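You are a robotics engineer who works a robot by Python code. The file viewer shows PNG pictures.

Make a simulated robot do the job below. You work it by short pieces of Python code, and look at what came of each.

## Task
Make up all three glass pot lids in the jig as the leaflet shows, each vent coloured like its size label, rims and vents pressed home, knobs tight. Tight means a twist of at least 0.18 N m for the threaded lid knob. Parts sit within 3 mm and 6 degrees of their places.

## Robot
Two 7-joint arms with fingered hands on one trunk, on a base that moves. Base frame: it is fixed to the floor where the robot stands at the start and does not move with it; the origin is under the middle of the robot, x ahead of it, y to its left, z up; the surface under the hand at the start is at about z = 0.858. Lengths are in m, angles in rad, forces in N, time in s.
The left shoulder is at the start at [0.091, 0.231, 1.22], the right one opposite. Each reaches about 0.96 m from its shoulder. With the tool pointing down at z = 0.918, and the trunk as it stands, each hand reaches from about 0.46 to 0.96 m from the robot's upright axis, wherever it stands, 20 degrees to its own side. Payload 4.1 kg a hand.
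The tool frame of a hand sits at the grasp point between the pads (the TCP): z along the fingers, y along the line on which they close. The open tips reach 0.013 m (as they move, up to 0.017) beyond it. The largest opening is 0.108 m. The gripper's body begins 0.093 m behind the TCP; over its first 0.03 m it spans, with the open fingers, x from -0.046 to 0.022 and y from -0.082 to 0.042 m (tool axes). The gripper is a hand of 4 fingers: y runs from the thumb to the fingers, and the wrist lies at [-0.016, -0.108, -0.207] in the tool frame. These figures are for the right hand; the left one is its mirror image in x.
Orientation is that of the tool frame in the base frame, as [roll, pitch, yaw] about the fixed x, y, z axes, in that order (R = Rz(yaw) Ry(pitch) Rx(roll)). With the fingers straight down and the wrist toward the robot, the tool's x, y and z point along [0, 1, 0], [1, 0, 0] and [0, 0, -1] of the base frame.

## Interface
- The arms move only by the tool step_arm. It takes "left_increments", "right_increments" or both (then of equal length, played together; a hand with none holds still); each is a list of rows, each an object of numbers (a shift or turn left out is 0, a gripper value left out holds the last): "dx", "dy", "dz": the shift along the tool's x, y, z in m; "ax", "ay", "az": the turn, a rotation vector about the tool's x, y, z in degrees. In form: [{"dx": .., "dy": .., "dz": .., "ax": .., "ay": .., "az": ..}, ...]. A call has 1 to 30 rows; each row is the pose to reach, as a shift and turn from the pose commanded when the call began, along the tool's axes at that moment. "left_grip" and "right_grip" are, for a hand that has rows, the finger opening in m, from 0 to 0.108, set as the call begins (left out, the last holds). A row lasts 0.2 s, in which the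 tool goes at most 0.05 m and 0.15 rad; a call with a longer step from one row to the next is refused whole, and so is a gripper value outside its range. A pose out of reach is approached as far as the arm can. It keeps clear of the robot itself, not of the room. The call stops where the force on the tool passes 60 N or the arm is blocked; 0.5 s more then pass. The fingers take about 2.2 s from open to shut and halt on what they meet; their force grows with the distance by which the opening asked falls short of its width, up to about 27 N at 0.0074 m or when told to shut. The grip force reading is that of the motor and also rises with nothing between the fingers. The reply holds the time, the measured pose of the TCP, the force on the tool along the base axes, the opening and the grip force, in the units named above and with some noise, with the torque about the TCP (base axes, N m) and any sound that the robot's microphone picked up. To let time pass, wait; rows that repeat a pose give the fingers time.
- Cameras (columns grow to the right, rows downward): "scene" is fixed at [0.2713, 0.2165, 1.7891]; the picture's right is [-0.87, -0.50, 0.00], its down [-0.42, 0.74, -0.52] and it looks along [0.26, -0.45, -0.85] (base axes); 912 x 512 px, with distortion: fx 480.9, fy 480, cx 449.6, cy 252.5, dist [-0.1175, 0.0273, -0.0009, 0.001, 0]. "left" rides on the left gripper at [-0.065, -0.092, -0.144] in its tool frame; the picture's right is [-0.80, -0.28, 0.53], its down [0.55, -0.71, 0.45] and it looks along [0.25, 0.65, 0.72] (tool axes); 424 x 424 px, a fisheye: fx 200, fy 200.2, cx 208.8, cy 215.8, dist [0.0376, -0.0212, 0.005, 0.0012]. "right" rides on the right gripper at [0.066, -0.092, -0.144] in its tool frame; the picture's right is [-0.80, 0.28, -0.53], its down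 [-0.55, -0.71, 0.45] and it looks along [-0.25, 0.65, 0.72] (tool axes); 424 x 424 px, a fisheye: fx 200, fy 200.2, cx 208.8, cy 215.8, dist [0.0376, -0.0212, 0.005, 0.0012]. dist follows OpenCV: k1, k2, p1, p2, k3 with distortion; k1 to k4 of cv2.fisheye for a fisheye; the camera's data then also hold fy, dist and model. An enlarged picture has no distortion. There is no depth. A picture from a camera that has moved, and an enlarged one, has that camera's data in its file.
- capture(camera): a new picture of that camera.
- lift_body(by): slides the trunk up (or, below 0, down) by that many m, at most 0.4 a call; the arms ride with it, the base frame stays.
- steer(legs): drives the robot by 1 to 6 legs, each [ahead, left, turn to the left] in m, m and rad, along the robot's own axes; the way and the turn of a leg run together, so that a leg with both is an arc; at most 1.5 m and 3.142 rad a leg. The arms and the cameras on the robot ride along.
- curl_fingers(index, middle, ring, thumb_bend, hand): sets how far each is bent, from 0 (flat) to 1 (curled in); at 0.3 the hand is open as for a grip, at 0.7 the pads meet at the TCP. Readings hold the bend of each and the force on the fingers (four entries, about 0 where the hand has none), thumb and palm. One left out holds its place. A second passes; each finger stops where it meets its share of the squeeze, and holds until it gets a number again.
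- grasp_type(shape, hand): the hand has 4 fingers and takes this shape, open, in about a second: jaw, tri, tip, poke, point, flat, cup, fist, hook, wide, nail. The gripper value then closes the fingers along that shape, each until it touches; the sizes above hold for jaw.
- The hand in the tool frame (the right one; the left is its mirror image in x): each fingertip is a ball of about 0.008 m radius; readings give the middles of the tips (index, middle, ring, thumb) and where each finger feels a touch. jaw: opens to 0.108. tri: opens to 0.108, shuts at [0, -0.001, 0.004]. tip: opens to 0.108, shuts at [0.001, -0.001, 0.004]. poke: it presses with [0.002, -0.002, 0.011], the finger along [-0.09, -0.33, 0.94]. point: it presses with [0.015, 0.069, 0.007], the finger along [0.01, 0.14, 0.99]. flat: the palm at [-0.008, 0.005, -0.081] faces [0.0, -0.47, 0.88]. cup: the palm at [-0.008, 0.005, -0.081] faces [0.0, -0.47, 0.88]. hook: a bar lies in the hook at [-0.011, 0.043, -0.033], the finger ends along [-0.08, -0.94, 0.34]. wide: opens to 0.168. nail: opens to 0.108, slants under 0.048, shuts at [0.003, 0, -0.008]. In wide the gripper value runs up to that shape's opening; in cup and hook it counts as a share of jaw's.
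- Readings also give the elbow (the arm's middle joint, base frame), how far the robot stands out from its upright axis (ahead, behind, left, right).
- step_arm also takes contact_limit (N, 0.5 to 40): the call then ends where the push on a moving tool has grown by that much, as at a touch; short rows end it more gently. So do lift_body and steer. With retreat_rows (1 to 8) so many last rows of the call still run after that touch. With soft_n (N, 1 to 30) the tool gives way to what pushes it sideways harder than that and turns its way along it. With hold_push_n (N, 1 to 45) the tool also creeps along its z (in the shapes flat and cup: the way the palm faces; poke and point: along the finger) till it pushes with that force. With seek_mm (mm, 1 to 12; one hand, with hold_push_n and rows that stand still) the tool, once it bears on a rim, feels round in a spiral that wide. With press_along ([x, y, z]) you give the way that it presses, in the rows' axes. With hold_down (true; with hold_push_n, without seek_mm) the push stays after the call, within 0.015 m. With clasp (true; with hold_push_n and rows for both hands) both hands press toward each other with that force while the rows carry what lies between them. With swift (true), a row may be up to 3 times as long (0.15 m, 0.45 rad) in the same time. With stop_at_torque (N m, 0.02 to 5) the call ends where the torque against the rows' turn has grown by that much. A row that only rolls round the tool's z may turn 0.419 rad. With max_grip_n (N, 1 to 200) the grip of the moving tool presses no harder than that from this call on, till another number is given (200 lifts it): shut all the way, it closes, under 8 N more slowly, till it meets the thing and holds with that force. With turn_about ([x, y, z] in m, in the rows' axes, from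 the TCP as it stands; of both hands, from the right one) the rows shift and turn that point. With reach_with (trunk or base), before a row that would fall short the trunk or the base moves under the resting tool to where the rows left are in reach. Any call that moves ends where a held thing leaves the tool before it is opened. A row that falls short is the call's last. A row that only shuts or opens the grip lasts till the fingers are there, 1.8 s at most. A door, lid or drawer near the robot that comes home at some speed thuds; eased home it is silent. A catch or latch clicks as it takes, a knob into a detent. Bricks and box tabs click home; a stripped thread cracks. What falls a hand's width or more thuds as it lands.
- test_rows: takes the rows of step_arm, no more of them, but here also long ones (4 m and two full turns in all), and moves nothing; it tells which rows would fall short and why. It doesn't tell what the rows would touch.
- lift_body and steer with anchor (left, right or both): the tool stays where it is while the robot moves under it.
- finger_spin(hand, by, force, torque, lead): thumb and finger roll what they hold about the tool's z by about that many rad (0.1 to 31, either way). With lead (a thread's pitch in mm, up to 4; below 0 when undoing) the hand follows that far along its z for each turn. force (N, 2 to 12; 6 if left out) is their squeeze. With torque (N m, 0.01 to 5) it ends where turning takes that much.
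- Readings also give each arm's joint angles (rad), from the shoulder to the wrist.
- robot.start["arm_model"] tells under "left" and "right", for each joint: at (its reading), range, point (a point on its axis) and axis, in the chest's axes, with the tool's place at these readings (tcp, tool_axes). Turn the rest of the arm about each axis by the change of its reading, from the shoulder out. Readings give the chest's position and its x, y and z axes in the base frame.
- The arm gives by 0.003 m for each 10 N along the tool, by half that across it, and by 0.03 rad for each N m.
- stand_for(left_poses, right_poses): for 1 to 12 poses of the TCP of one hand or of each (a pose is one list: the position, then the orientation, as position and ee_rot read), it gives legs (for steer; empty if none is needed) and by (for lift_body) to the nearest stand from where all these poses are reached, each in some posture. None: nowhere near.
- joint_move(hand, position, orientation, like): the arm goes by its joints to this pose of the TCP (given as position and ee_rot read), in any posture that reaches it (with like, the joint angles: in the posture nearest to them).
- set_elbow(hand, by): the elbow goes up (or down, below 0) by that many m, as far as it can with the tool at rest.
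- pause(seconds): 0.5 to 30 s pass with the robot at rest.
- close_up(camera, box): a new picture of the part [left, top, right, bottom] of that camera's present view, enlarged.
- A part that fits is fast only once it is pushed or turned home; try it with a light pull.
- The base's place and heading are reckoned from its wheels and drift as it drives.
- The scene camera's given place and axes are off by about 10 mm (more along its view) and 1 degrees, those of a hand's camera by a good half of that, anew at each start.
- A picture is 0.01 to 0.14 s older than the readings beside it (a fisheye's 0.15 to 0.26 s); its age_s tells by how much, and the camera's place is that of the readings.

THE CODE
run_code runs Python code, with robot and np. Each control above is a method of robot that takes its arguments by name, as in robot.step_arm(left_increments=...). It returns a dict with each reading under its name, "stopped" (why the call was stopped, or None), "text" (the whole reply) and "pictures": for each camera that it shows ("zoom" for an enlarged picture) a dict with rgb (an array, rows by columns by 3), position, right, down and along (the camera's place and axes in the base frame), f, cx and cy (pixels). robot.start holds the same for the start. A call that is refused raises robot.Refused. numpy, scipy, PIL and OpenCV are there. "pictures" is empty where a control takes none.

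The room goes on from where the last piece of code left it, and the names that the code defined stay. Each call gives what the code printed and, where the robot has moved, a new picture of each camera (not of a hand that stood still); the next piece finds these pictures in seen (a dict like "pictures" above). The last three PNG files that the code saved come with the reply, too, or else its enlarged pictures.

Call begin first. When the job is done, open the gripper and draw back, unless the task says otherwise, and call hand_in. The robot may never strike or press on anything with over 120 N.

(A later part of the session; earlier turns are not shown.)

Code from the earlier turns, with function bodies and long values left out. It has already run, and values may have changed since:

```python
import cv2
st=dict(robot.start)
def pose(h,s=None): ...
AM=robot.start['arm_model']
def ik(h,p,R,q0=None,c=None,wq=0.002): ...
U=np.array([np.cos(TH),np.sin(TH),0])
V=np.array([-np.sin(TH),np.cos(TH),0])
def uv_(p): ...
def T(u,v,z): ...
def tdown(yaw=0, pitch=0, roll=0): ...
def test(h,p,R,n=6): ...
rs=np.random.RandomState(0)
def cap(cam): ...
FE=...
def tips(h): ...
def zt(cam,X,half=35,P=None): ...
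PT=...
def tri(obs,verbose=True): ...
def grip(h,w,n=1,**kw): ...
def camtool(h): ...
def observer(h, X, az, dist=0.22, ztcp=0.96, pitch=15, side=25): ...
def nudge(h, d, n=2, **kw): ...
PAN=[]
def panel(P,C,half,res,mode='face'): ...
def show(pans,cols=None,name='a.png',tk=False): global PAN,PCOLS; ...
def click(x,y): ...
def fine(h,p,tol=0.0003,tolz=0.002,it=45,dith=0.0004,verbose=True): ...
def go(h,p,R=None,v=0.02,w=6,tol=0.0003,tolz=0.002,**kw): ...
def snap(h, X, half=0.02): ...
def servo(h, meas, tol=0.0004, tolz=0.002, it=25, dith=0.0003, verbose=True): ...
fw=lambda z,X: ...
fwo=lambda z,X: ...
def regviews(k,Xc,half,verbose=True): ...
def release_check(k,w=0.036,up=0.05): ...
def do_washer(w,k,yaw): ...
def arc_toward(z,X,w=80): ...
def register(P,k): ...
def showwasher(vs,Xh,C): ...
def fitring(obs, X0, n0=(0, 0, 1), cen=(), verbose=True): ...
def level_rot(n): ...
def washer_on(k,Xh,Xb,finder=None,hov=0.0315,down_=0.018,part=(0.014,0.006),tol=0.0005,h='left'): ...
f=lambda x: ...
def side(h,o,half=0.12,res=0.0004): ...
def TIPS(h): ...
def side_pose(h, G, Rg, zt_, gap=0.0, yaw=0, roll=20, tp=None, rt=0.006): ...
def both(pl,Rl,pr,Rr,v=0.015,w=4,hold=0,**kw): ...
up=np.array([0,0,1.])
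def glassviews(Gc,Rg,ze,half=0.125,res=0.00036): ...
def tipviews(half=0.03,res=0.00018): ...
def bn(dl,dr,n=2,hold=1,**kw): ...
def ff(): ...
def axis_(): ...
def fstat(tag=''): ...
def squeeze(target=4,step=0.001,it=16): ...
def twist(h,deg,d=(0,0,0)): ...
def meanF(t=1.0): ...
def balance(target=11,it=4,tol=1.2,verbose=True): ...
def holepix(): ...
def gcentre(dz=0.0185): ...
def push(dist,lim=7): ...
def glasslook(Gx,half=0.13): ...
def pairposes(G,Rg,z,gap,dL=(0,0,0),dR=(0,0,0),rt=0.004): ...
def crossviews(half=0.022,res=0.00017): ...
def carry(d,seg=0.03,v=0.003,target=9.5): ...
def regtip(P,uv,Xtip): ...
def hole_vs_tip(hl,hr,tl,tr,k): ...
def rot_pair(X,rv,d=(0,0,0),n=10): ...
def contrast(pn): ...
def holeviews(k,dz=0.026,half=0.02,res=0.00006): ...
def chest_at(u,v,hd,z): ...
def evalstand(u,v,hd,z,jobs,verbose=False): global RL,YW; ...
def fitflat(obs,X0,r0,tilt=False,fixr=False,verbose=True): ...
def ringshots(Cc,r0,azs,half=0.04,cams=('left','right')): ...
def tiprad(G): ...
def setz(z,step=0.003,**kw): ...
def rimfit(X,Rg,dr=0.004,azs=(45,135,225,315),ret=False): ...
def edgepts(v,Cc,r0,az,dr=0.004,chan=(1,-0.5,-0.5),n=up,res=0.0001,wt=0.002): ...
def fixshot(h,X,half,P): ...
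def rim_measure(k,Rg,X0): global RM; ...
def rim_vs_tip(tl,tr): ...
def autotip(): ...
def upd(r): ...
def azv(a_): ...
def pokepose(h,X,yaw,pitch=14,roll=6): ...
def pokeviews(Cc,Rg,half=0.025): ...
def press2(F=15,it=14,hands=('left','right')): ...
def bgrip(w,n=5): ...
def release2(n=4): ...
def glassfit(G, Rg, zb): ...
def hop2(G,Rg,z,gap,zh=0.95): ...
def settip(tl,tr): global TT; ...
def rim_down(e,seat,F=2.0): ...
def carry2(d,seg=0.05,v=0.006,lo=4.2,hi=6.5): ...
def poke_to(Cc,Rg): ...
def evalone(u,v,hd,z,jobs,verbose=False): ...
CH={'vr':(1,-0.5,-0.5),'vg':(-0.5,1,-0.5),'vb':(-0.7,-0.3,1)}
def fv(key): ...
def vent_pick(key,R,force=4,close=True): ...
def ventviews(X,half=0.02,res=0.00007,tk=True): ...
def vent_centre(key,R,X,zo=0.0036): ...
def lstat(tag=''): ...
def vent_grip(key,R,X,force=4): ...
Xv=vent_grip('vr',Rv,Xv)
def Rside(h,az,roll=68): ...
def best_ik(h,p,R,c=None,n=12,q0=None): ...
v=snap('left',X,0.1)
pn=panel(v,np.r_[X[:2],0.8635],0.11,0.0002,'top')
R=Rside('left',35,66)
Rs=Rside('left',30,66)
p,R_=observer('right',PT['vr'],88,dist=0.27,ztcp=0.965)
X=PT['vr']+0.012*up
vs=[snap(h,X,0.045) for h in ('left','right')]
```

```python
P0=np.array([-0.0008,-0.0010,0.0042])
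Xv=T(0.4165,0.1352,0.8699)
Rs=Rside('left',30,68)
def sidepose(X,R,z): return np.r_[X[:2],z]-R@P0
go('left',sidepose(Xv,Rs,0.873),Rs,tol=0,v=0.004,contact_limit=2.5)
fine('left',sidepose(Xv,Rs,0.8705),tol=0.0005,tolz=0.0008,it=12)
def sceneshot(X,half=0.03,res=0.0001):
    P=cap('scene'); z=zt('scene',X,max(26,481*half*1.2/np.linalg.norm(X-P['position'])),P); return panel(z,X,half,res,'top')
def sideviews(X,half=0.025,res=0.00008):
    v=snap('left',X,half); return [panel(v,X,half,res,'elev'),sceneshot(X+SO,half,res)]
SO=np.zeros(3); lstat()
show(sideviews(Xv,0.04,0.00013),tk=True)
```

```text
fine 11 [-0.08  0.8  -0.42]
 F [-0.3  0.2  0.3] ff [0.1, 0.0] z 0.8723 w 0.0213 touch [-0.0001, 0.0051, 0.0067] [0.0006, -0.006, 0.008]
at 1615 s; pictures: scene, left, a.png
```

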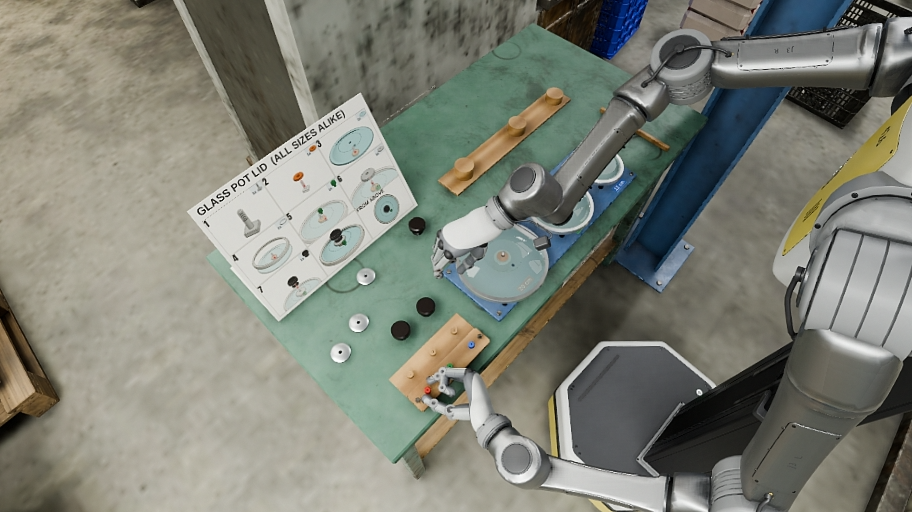

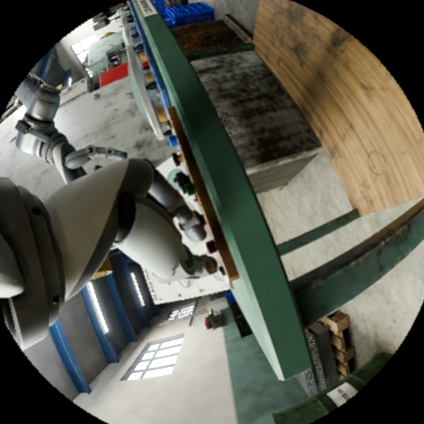

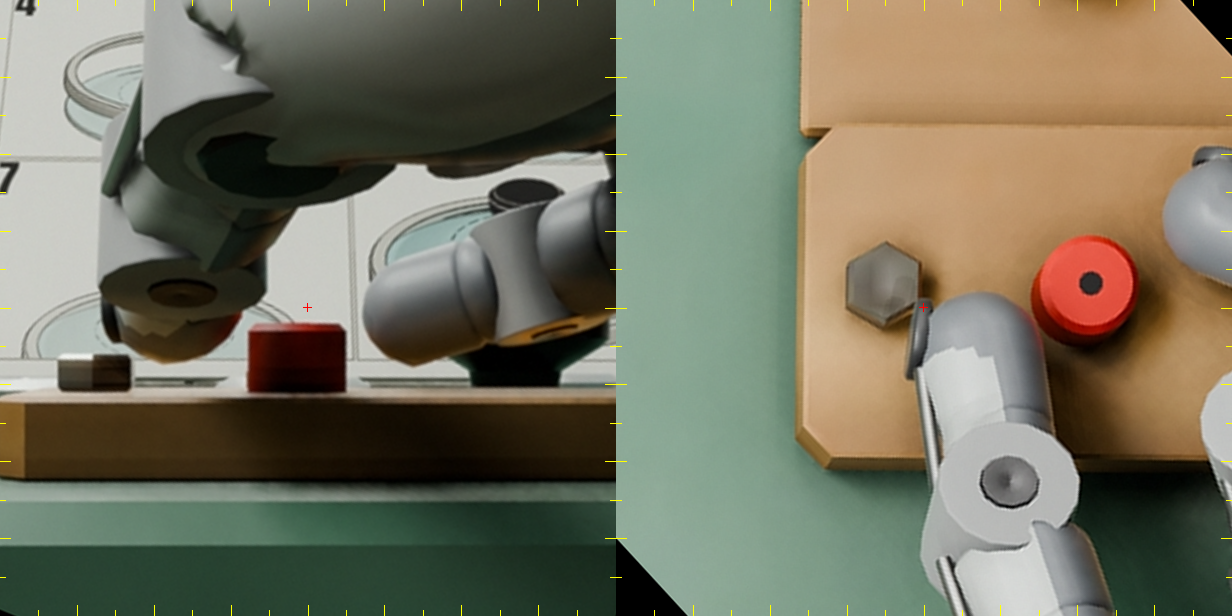

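```python
SO=0.0032*U-0.0217*V
grip('left',0.0165,3)
fdir=azv(30)
nudge('left',0.0007*fdir-0.002*up,2)
for i in range(5):
    nudge('left',[0,0,-0.0007],1); F=lstat(i)
    if F[2]>1.0: break
show(sideviews(Xv,0.025,0.00008),tk=True)
```

```text
left p [0.433  0.039  0.8723] rot [-179.   -67.7   16.5] F [0.6, 0.7, 0.7] T [0.0, -0.01, 0.04] w 0.0138 gf 0.1 ff [0.0, 0.0, 0.1, 0.0, 0.1, 0.0] | stop: None
0 F [ 0.3 -0.  -0.3] ff [0.0, 0.0] z 0.8716 w 0.0148 touch [-0.0001, 0.0051, 0.0067] [0.0006, -0.006, 0.008]
1 F [-0.2  0.1  0.5] ff [0.1, 0.1] z 0.8704 w 0.0148 touch [-0.0001, 0.0051, 0.0067] [0.0006, -0.006, 0.008]
2 F [-0.  -0.  -0.2] ff [0.0, 0.0] z 0.8704 w 0.0148 touch [-0.0001, 0.0051, 0.0067] [0.0006, -0.006, 0.008]
3 F [ 0.4 -0.2 -0.3] ff [0.4, 0.0] z 0.8694 w 0.0148 touch [-0.0072, 0.0155, 0.0072] None
4 F [ 1.3  0.1 -0.9] ff [0.9, 0.5] z 0.8691 w 0.0146 touch [-0.0056, 0.0158, 0.008] [-0.0068, -0.017, 0.0051]
at 1622 s; pictures: scene, left, a.png
```

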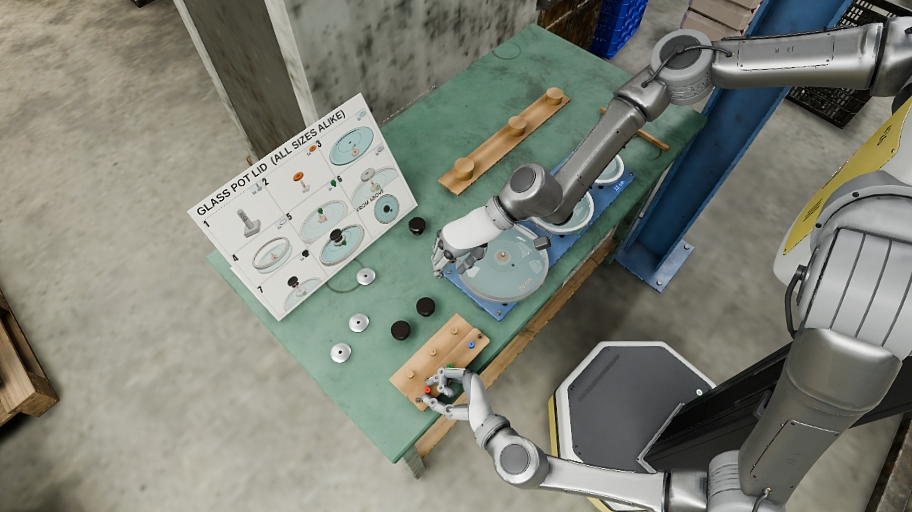

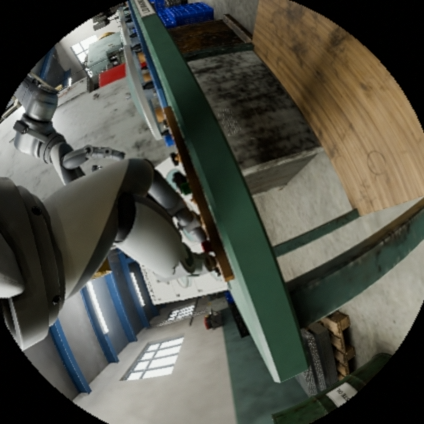

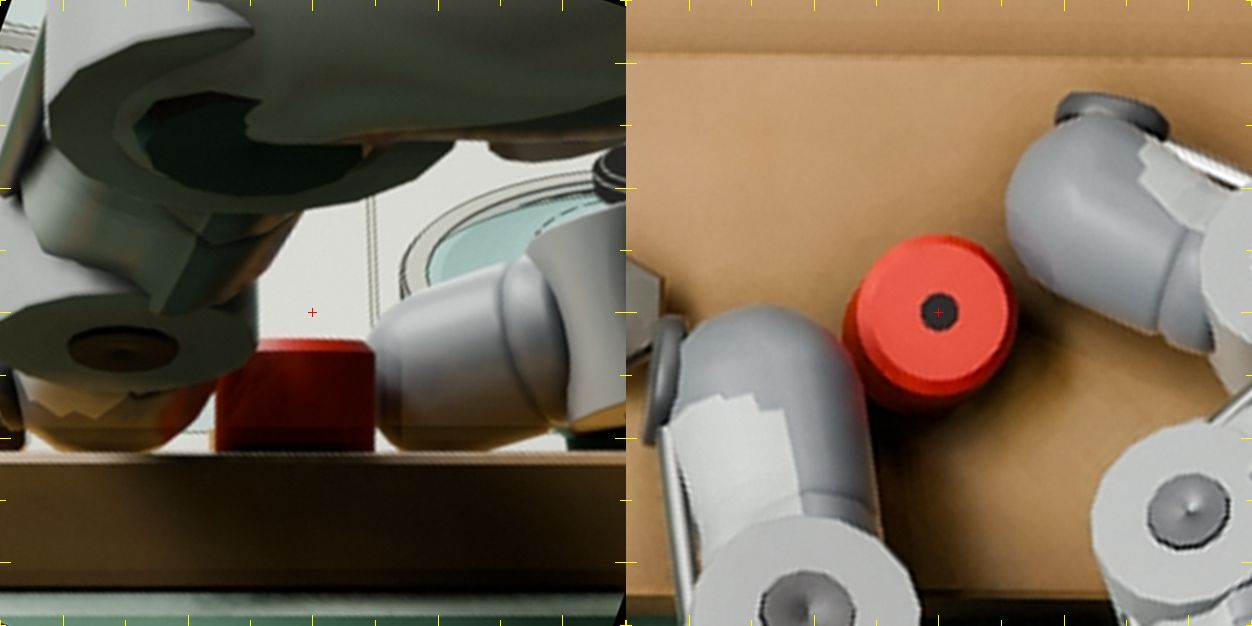

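```python
RES=0.00008
ref_im=PAN[1]['im'].copy(); n_=ref_im.shape[0]
FT=dict(th=(ref_im[300:480,60:230].copy(),(767-626-60,400-300)),ix=(ref_im[105:300,385:560].copy(),(1098-626-385,205-105)))
def plan_meas(X,key,FT,show_=False):
    pn=sceneshot(X+SO,0.025,RES); im=pn['im']; c={}
    for k_,(t,o) in FT.items():
        m=cv2.matchTemplate(im,t,cv2.TM_CCOEFF_NORMED); y,x=np.unravel_index(m.argmax(),m.shape); c[k_]=np.array([x+o[0],y+o[1]],float); c[k_+'q']=m.max()
    g=im.astype(np.float32)@np.array(CH[key],np.float32); 
    yy,xx=np.mgrid[-45:46,-45:46]; rr=np.hypot(xx,yy); K=np.where(rr<18,-1/(rr<18).sum(),np.where((rr>26)&(rr<45),1/((rr>26)&(rr<45)).sum(),0)).astype(np.float32)
    m=cv2.filter2D(g,-1,K); y,x=np.unravel_index(m.argmax(),m.shape); s=np.array([x,y],float)
    e=s+PAR-(c['th']+c['ix'])/2
    if show_: print(c,s)
    return (-e[0]*V-e[1]*U)*RES
PAR=np.array([-4.6,6.8])
print(uv_(plan_meas(Xv,'vr',FT,True))*1000)
zt0=pose('left')[0][2]
def meas(): return plan_meas(Xv,'vr',FT)+up*(zt0+0.0006-pose('left')[0][2])
nudge('left',[0,0,0.001],1)
servo('left',meas,tol=0.0003,tolz=0.0005,it=20); lstat()
p1=sideviews(Xv); show(p1,tk=True)
```

```text
{'th': array([141., 400.]), 'thq': np.float32(0.99974626), 'ix': array([472., 205.]), 'ixq': np.float32(0.9996104)} [313. 312.]
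[-1.304 -0.152 -0.   ]
stopped in row 2 (left hand): the held thing left the tool; the commanded pose is now the measured one
servo 1 [[-1.1, -0.3, 0.6]] ... [[-1.1, -0.3, 0.6]]
 F [ 0.2 -0.3 -0.4] ff [0.2, 0.2] z 0.8695 w 0.0153 touch [-0.007, 0.0162, 0.0067] None
at 1625 s; pictures: scene, a.png
```

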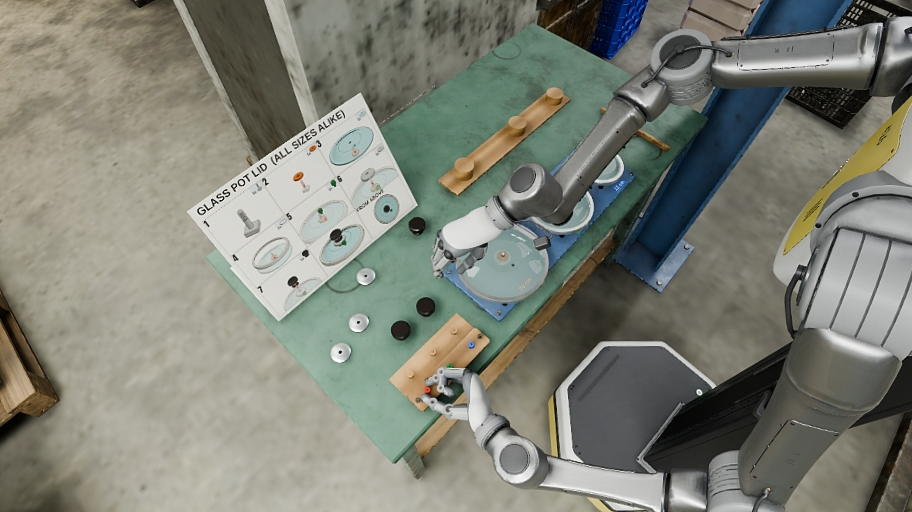

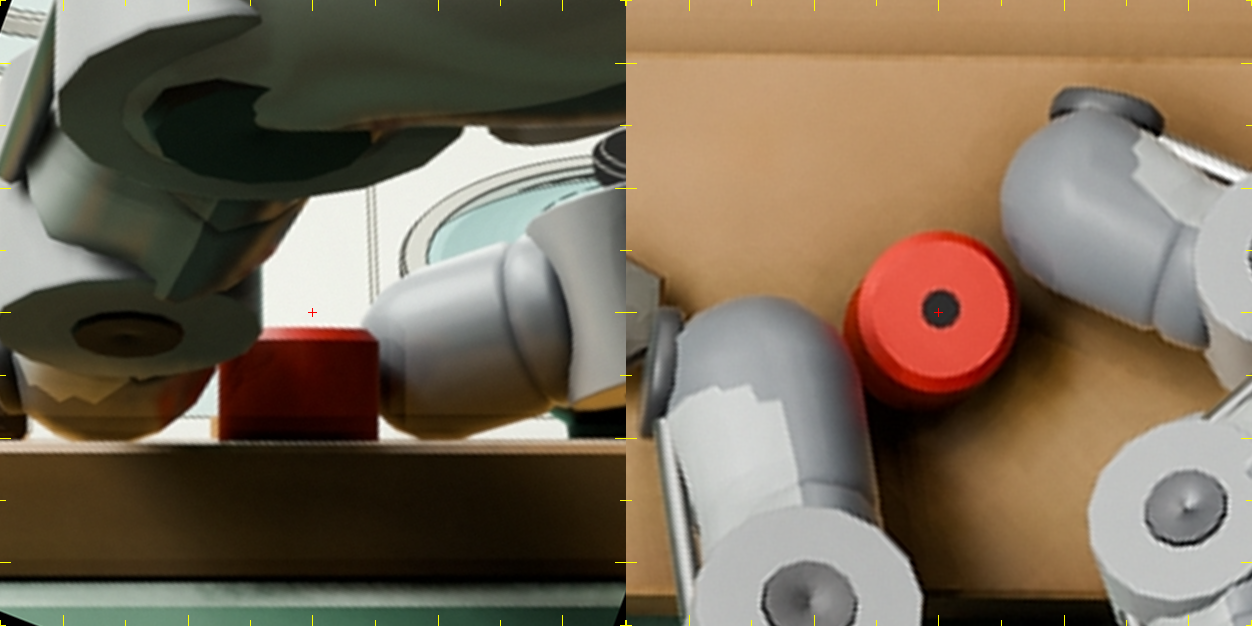

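```python
nudge('left',[0,0,0.0006],1)
def meas(): return plan_meas(Xv,'vr',FT)+up*(zt0+0.001-pose('left')[0][2])
def side_settle(key,X,FT,zt0,fd):
    def meas(): return plan_meas(X,key,FT)+up*(zt0+0.001-pose('left')[0][2])
    for j in range(4):
        servo('left',meas,tol=0.0003,tolz=0.0006,it=15)
        for i in range(4):
            if max(st['left_finger forces'])>0.3: break
            nudge('left',[0,0,-0.0006],1); upd(robot.pause(seconds=0.5))
        e=plan_meas(X,key,FT); print('settled: lateral %.2f along %.2f'%(e@fd*1000,e@np.cross(up,fd)*1000),st['left_finger forces'],pose('left')[0][2])
        if abs(e@fd)<0.00035 and abs(e@np.cross(up,fd))<0.0009: return True
        nudge('left',[0,0,0.0012],1); nudge('left',[0,0,0.0003],1)
    return False
ok=side_settle('vr',Xv,FT,zt0,fdir)
p1=sideviews(Xv)
if ok:
    grip('left',0.0,3,max_grip_n=2); lstat('closed')
show(p1+sideviews(Xv),2,tk=True)
```

```text
servo 2 [[-1.9, -0.7, -0.5], [-0.1, -0.2, 0.1]] ... [[-1.9, -0.7, -0.5], [-0.1, -0.2, 0.1]]
settled: lateral 0.26 along -0.46 [0.8, 0.0, 0.0, 0.0, 0.5, 0.1] 0.8701
left p [0.4335 0.0406 0.87  ] rot [-179.   -67.7   16.5] F [-0.5, -0.2, 0.2] T [-0.01, 0.0, 0.01] w 0.0182 gf 0.0 ff [0.9, 0.0, 0.1, 0.0, 0.3, 0.0] | stop: None
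closed F [ 1.  -0.6 -0.2] ff [0.7, 0.3] z 0.8700 w 0.0183 touch [-0.0067, 0.0163, 0.0067] None
at 1634 s; pictures: scene, a.png
```

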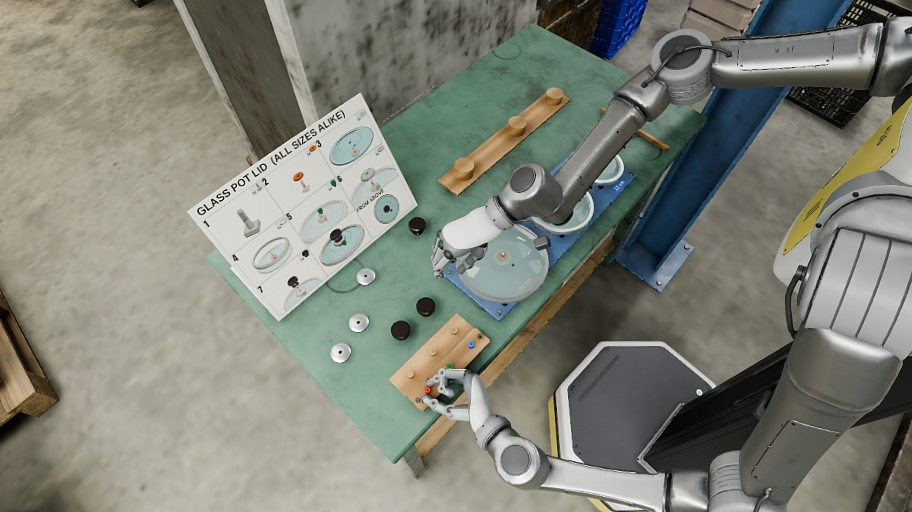

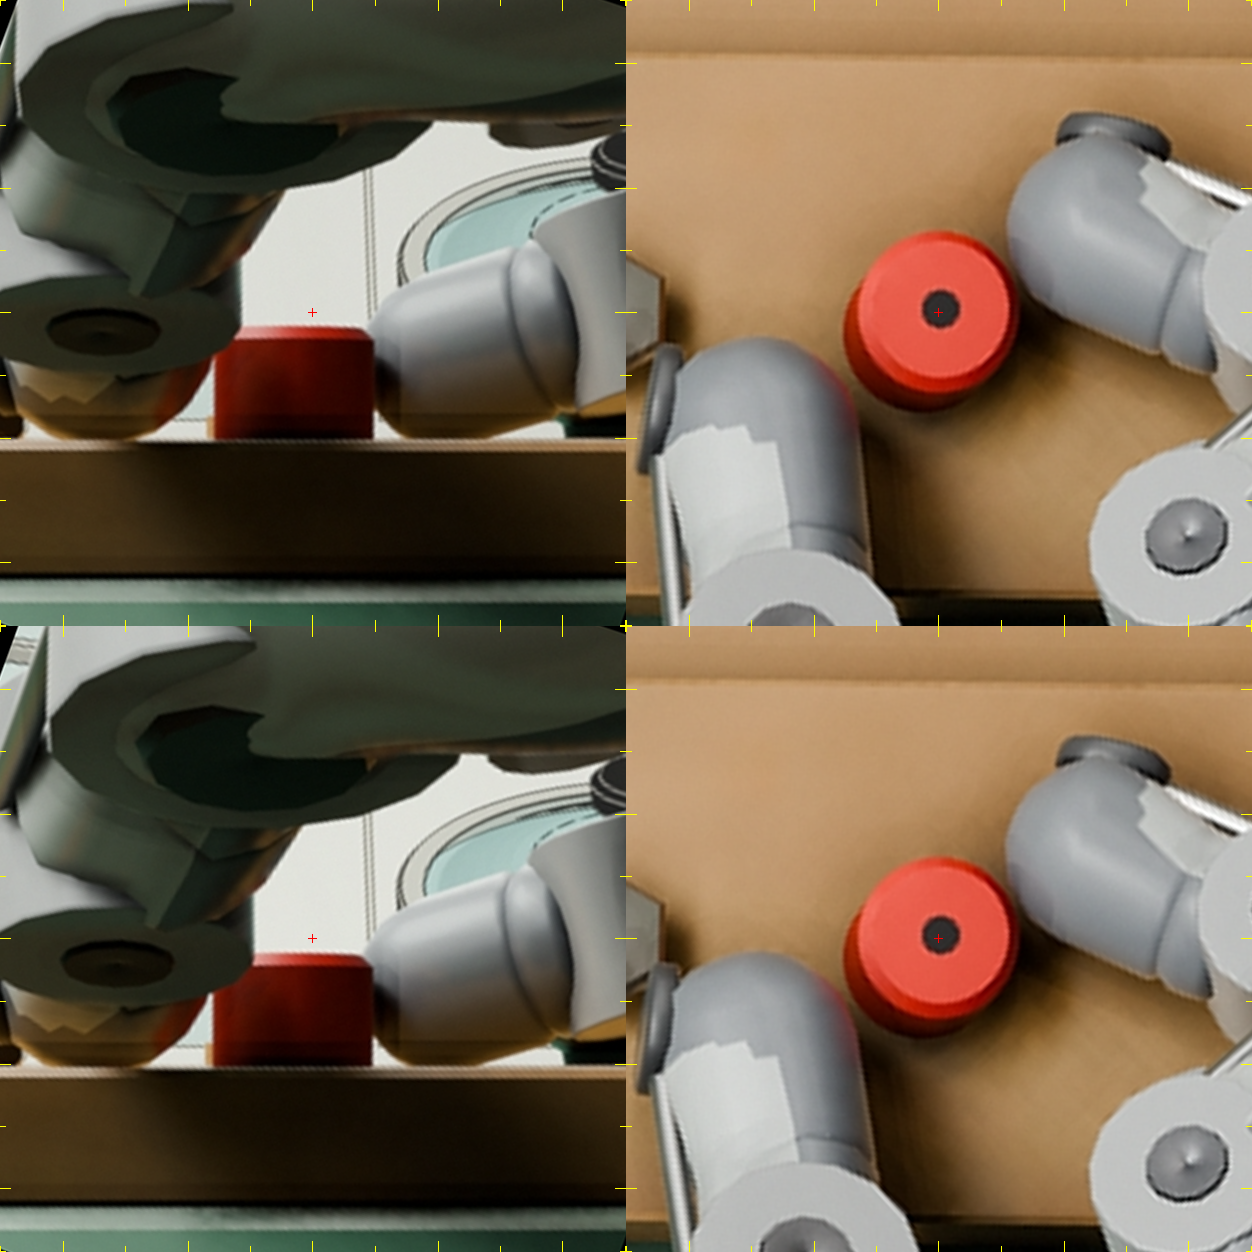

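```python
grip('left',0.0165,3)
def side_hover(key,X,FT,fd):
    # find the touch, then stand just off it
    def meas(): return plan_meas(X,key,FT)+up*(ZH-pose('left')[0][2])
    for j in range(5):
        servo('left',meas,tol=0.0003,tolz=0.0004,it=15); upd(robot.pause(seconds=0.5))
        e=plan_meas(X,key,FT); f=st['left_finger forces']; print('lateral %.2f along %.2f'%(e@fd*1000,e@np.cross(up,fd)*1000),f,pose('left')[0][2])
        if abs(e@fd)<0.00035 and abs(e@np.cross(up,fd))<0.0009 and max(f)<0.2: return True
        nudge('left',[0,0,0.0005],1)
    return False
ZH=0.8703; nudge('left',[0,0,0.0006],1)
ok=side_hover('vr',Xv,FT,fdir)
p1=sideviews(Xv)
if ok:
    grip('left',0.0,3,max_grip_n=2); lstat('closed')
show(p1+sideviews(Xv),2,tk=True)
```

```text
left p [0.4337 0.0405 0.87  ] rot [-179.   -67.7   16.5] F [-0.1, -0.8, 1.3] T [0.0, 0.04, 0.0] w 0.0185 gf 1.5 ff [0.6, 0.0, 0.0, 0.1, 0.2, 0.0] | stop: None
stopped in row 2 (left hand): the held thing left the tool; the commanded pose is now the measured one
servo 2 [[1.0, 0.1, 0.2], [0.4, 0.5, 1.3]] ... [[1.0, 0.1, 0.2], [0.4, 0.5, 1.3]]
lateral -0.37 along 0.69 [0.2, 0.0, 0.0, 0.0, 0.2, 0.1] 0.8704
stopped in row 1 (left hand): the held thing left the tool; the commanded pose is now the measured one
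servo 1 [[-0.3, 0.3, -0.4]] ... [[-0.3, 0.3, -0.4]]
lateral -0.04 along 0.22 [0.0, 0.1, 0.0, 0.0, 0.1, 0.0] 0.8705
left p [0.4339 0.0384 0.8706] rot [-179.   -67.7   16.5] F [0.1, 0.2, -0.3] T [-0.03, 0.0, -0.03] w 0.0103 gf 2.0 ff [1.9, 0.0, 0.0, 0.0, 2.1, 0.1] | stop: None
closed F [0.1 0.4 0. ] ff [1.9, 1.8] z 0.8706 w 0.0106 touch [-0.0001, 0.0072, 0.0037] [-0.0011, -0.0053, 0.0025]
at 1643 s; pictures: scene, left, a.png
```

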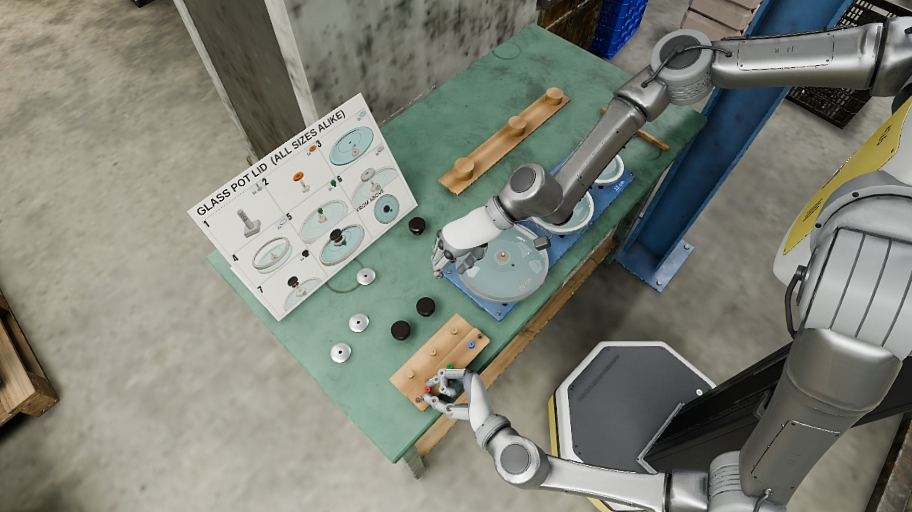

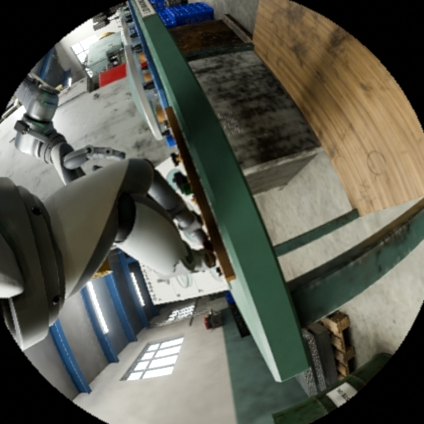

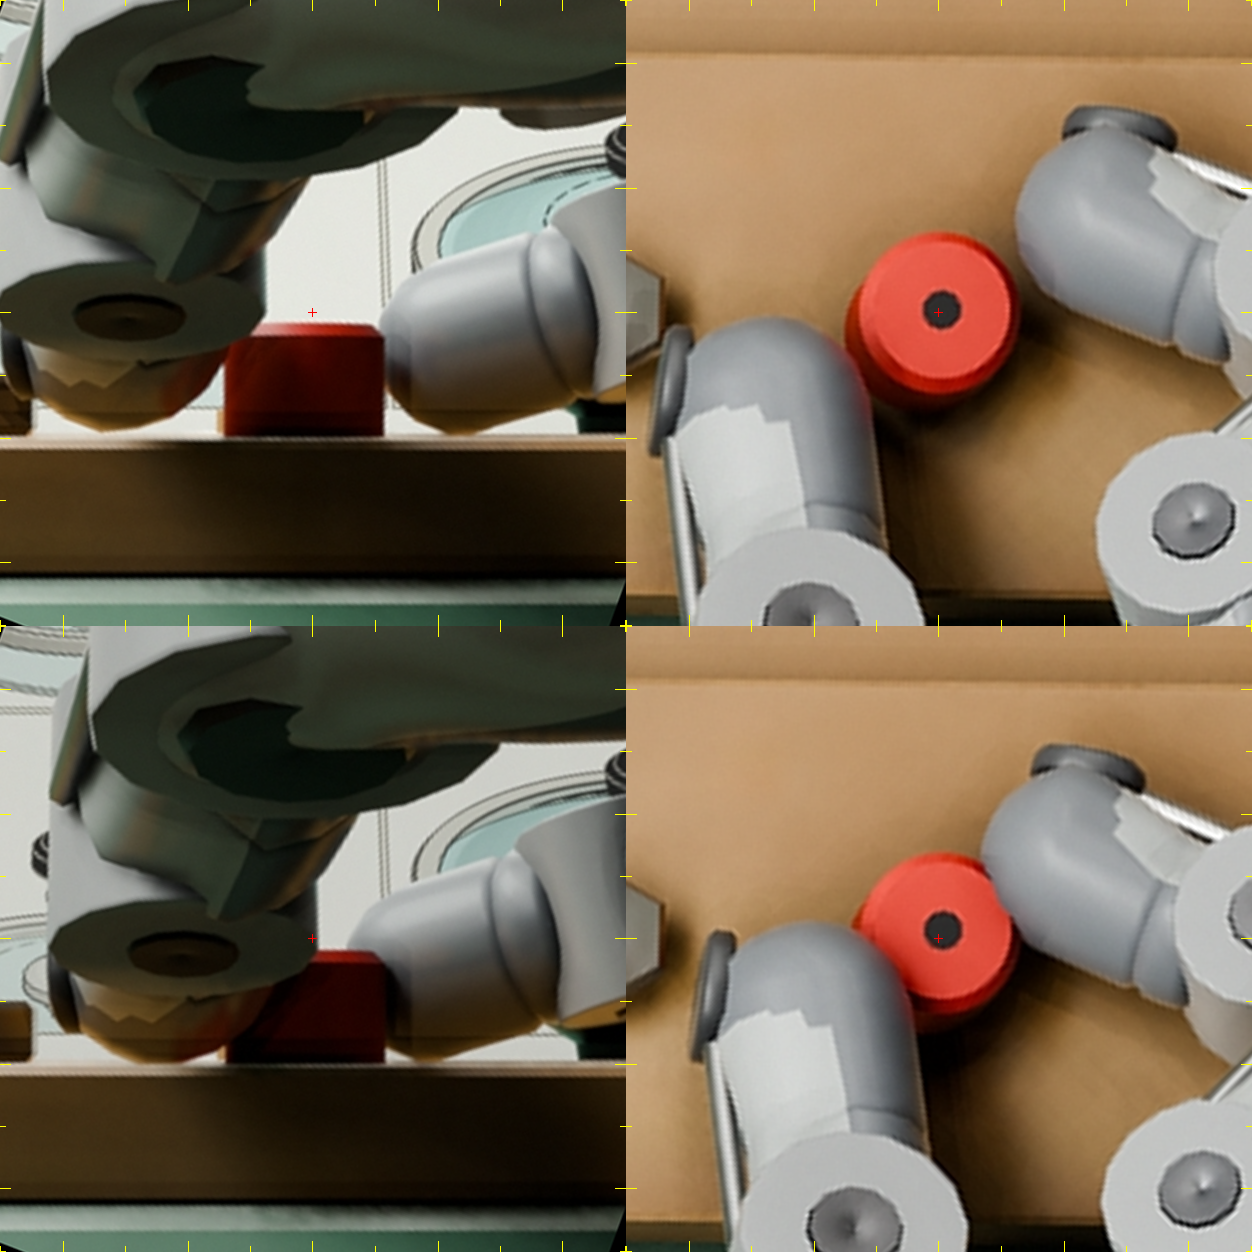

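```python
nudge('left',[0,0,0.004],4); lstat()
p2=sideviews(Xv+0.003*up); upd(robot.pause(seconds=6)); lstat(); p3=sideviews(Xv+0.003*up)
show(p2+p3,2,tk=True)
```

```text
F [-0.   0.5 -0.4] ff [1.9, 1.8] z 0.8746 w 0.0106 touch [-0.0012, 0.0066, 0.004] [-0.0018, -0.0065, 0.0023]
 F [-0.   0.3  0.4] ff [2.1, 2.1] z 0.8745 w 0.0111 touch [-0.001, 0.0062, 0.0039] [-0.0009, -0.0061, 0.0026]
at 1652 s; pictures: scene, left, a.png
```

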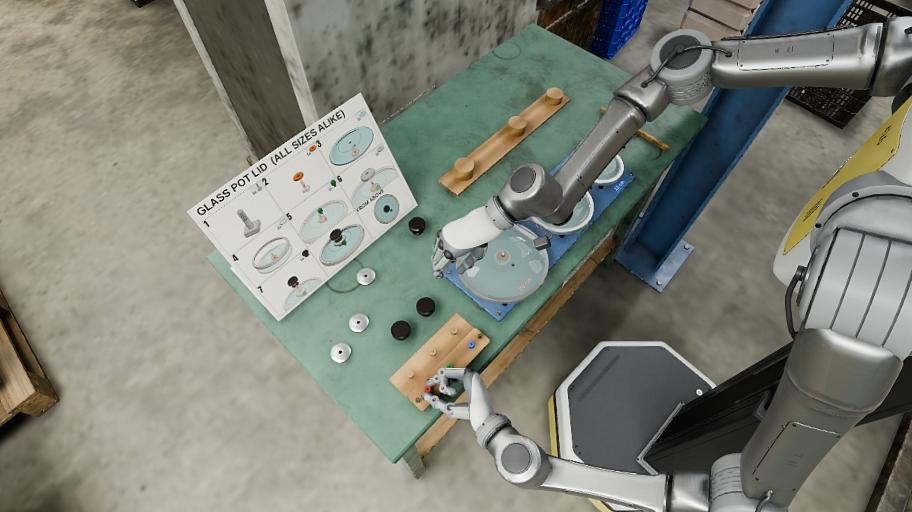

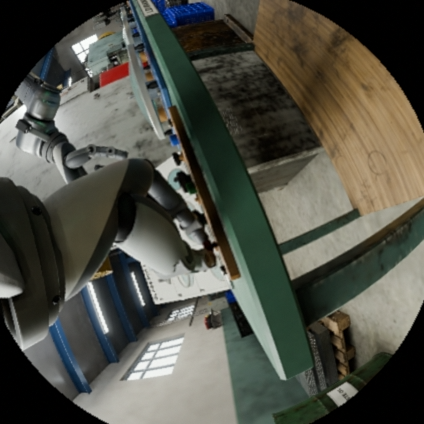

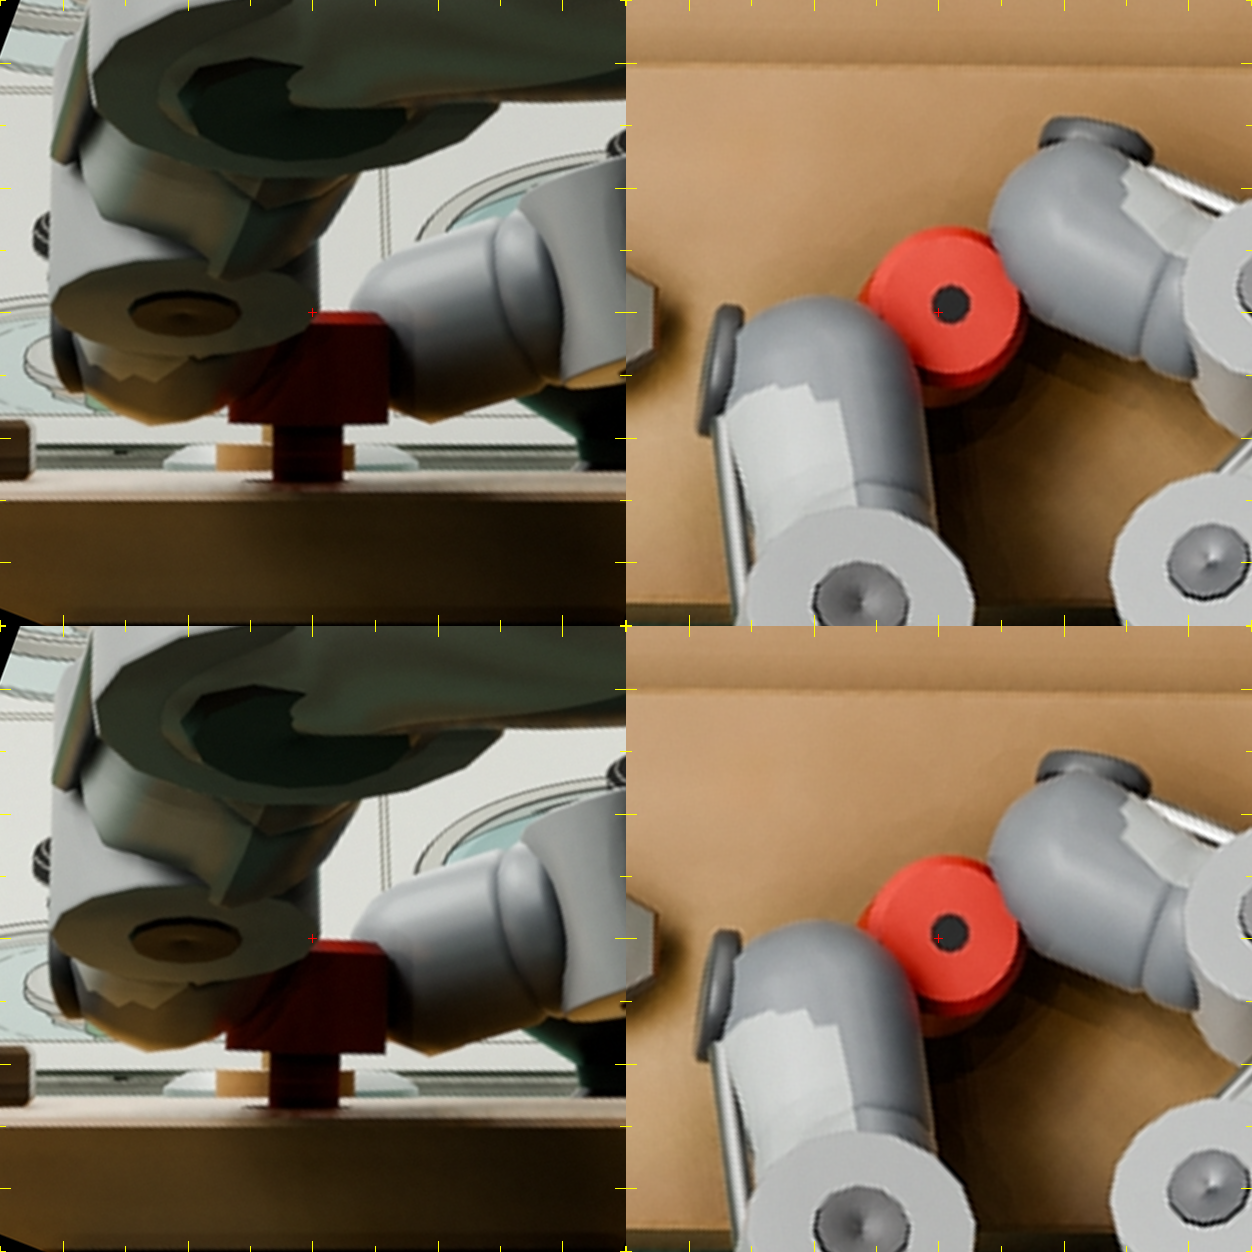

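```python
VH={'P20':FE['P20']+0.031*azv(180)+0.008*up,'P16':FE['P16']+0.031*azv(165)+0.008*up,'P12':FE['P12']+0.031*azv(118)+0.008*up}
for kk in VH:
    for az in (110,125,140):
        p,R_=observer('right',VH[kk],az,dist=0.2,ztcp=0.955); q,e,pts=ik('right',p,R_); print(kk,az,uv_(p).round(2),q.round(2),round(e,3),uv_(pts[3]).round(2))
    for az in (-20,0):
        R=Rside('left',az,68); q,e,pts=ik('left',VH[kk]+0.02*up,R); print('   left',az,q.round(2),round(e,3),uv_(pts[3]).round(2))
print(st['left_joint angles'])
```

```text
P20 110 [ 0.61 -0.24  0.96] [ 1.28  0.27 -1.98  0.99  0.16  0.43  1.19] 0.0 [ 0.41 -0.61  1.3 ]
P20 125 [ 0.62 -0.2   0.96] [ 1.29 -0.09 -2.57  0.34  0.66  1.01  1.11] 0.001 [ 0.38 -0.49  1.26]
P20 140 [ 0.62 -0.16  0.96] [ 1.32 -0.15 -2.57  0.3   0.58  1.1   1.04] 0.045 [ 0.38 -0.47  1.27]
   left -20 [-0.24  0.39 -0.11  1.6  -1.41  0.9   0.18] 0.0 [0.   0.02 1.06]
   left 0 [-0.35  0.2  -0.06  1.73 -1.63  0.63  0.32] 0.0 [-0.05 -0.04  1.05]
P16 110 [ 0.61 -0.44  0.96] [ 1.2   0.66 -1.95  1.17  0.08  0.59  1.05] 0.0 [ 0.38 -0.76  1.32]
P16 125 [ 0.62 -0.4   0.96] [ 1.25  0.44 -2.07  0.83  0.1   0.93  1.  ] 0.0 [ 0.41 -0.68  1.31]
P16 140 [ 0.62 -0.36  0.96] [ 1.24  0.11 -2.57  0.29  0.5   1.38  0.9 ] 0.002 [ 0.4  -0.57  1.26]
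   left -20 [-0.2   0.04 -0.25  1.61 -1.86  0.77  0.34] 0.0 [ 0.01 -0.11  1.03]
   left 0 [-0.39 -0.29 -0.14  1.66 -2.06  0.61  0.25] 0.0 [-0.05 -0.23  1.06]
P12 110 [ 0.62 -0.59  0.96] [ 1.15  0.79 -1.98  0.96  0.1   0.9   0.95] 0.0 [ 0.35 -0.81  1.32]
P12 125 [ 0.64 -0.55  0.96] [ 1.18  0.55 -2.12  0.61  0.13  1.23  0.88] 0.0 [ 0.39 -0.73  1.29]
P12 140 [ 0.64 -0.51  0.96] [ 1.19  0.31 -2.57  0.27  0.46  1.53  0.77] 0.009 [ 0.39 -0.65  1.26]
   left -20 [-0.12 -0.27 -0.28  1.39 -2.09  0.67  0.28] 0.0 [ 0.04 -0.23  1.04]
   left 0 [-0.26 -0.4  -0.34  1.37 -2.13  0.29  0.24] 0.0 [-0.   -0.28  1.07]
[-0.428, 0.237, 0.344, 1.461, -1.14, 0.593, -0.019]
at 1652 s; pictures: none, as the robot has not moved
```

```python
k='P20'; Hh=VH[k].copy()
p,R_=observer('right',Hh,112,dist=0.23,ztcp=0.95); go('right',p,R_,tol=0,v=0.04,w=7)
pa=sceneshot(Hh+SO,0.045,0.00016); vr=snap('right',Hh,0.045); pb=panel(vr,Hh,0.045,0.00016)
nudge('left',[0,0,0.012],4); 
def pinch(): p,R=pose('left'); return p+R@P0
go('left',sidepose(pinch(),pose('left')[1],0.93),tol=0,v=0.02)
Rs2=Rside('left',-20,68)
go('left',sidepose(Hh-0.003*U,Rs2,0.93),Rs2,tol=0,v=0.03,w=5); lstat(); print(st['left_joint angles'])
X=pinch()-0.012*up
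vs=[snap(h,X,0.03) for h in ('left','right')]
show([pa,pb,panel(vs[0],X,0.03,0.000107,'elev'),panel(vs[1],X,0.03,0.000107)],2,tk=True)
```

```text
F [-0.2 -0.   0.1] ff [2.1, 2.1] z 0.9312 w 0.011 touch [-0.0009, 0.0059, 0.0038] [-0.0008, -0.0062, 0.0027]
[-0.251, 0.443, -0.15, 1.642, -1.36, 0.85, 0.175]
at 1661 s; pictures: scene, right, left, a.png
```

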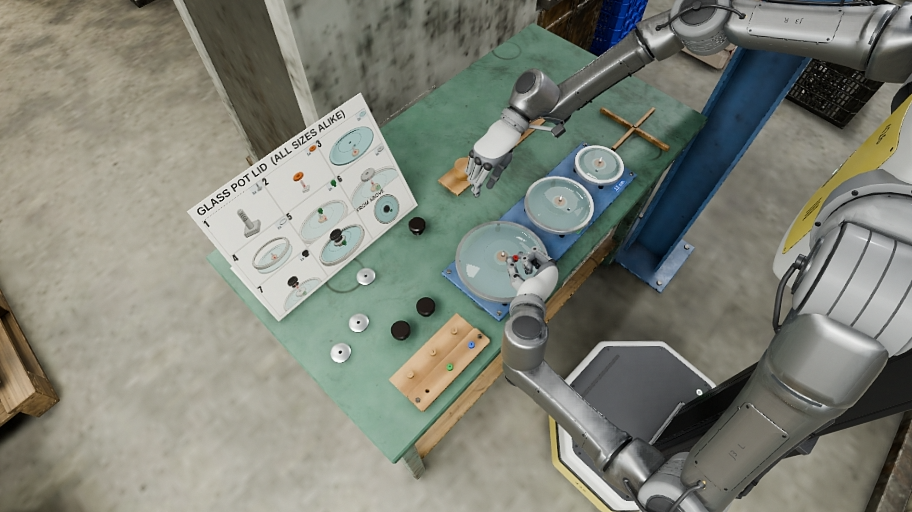

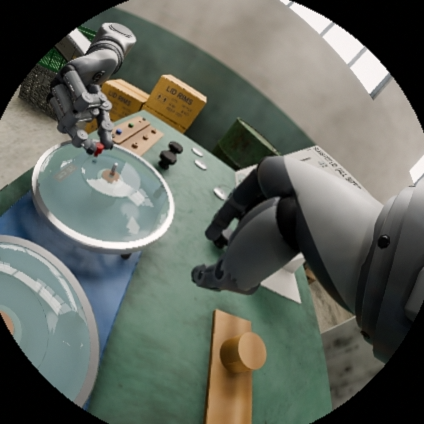

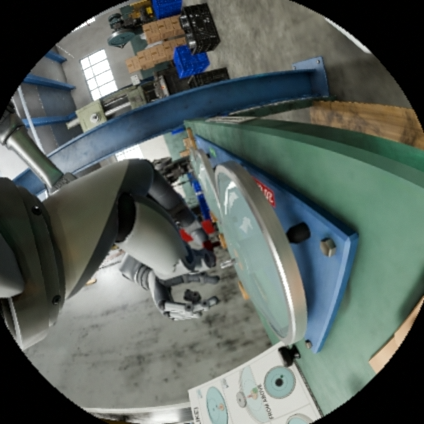

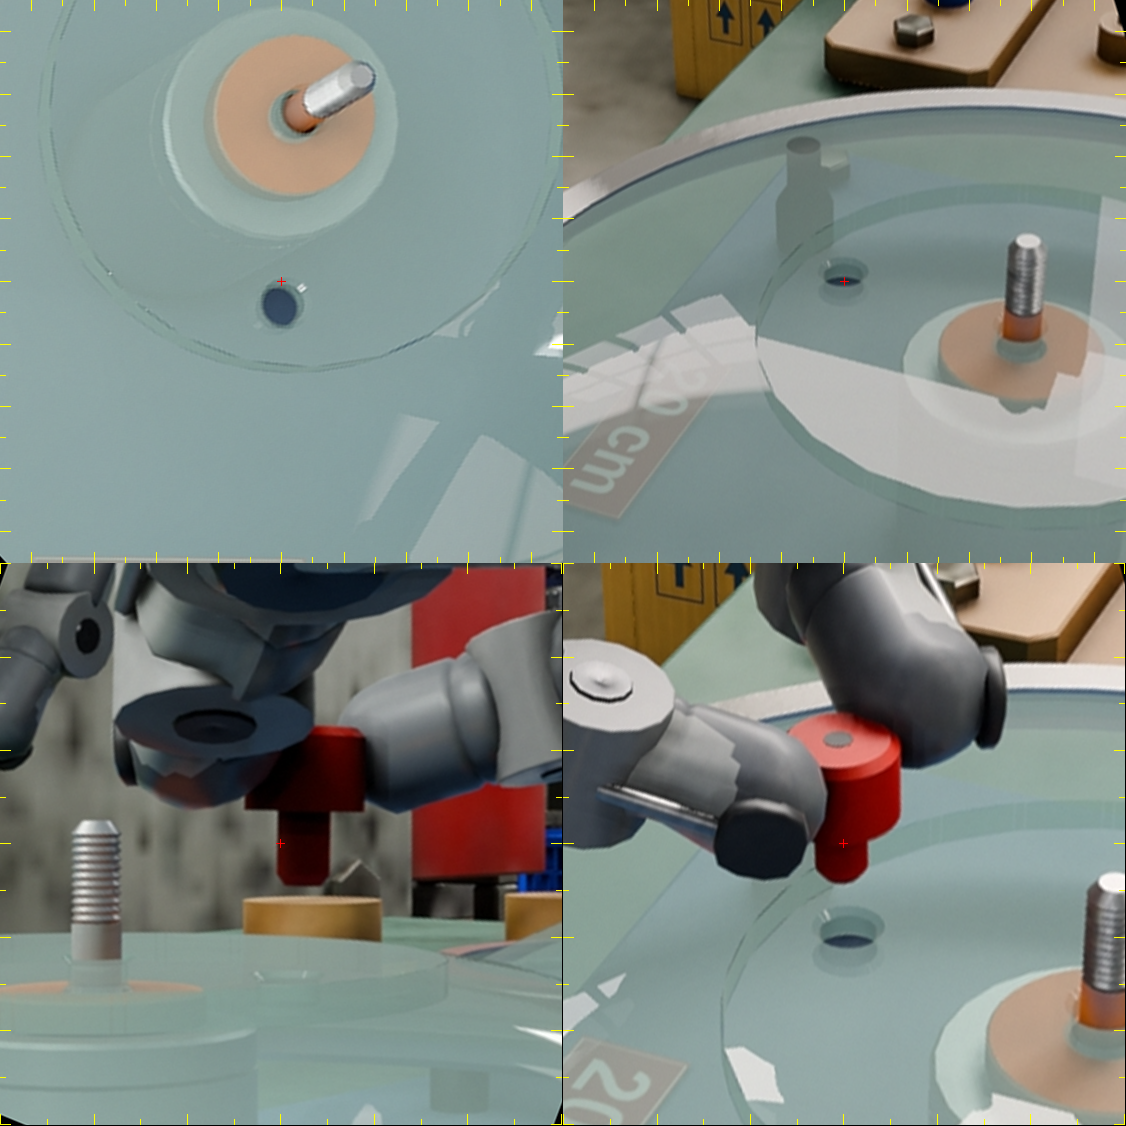

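```python
def stem_vs_hole(sl,sr,hl,hr):
    S=tri([click(*sl),click(*sr)]); H=tri([click(*hl),click(*hr)]); print('stem - hole',(uv_(S-H)*1000).round(2)); return S-H,H
def insviews(H,half=0.018,res=0.00006):
    X=H+0.004*up; vs=[snap(h,X,half) for h in ('left','right')]
    show([panel(vs[0],X,half,res,'elev'),panel(vs[1],X,half,res)],2,tk=True); return vs
e,Hh=stem_vs_hole((303,885),(842,873),(283,971),(848,927))
nudge('left',-e+0.002*up,4)
vs=insviews(Hh)
```

```text
tri [ 0.464  -0.1784  0.9128] miss mm [1.17, 1.17]
tri [ 0.4637 -0.1751  0.9037] miss mm [0.79, 0.79]
stem - hole [ 0.27 -3.24  9.1 ]
at 1663 s; pictures: scene, left, a.png
```

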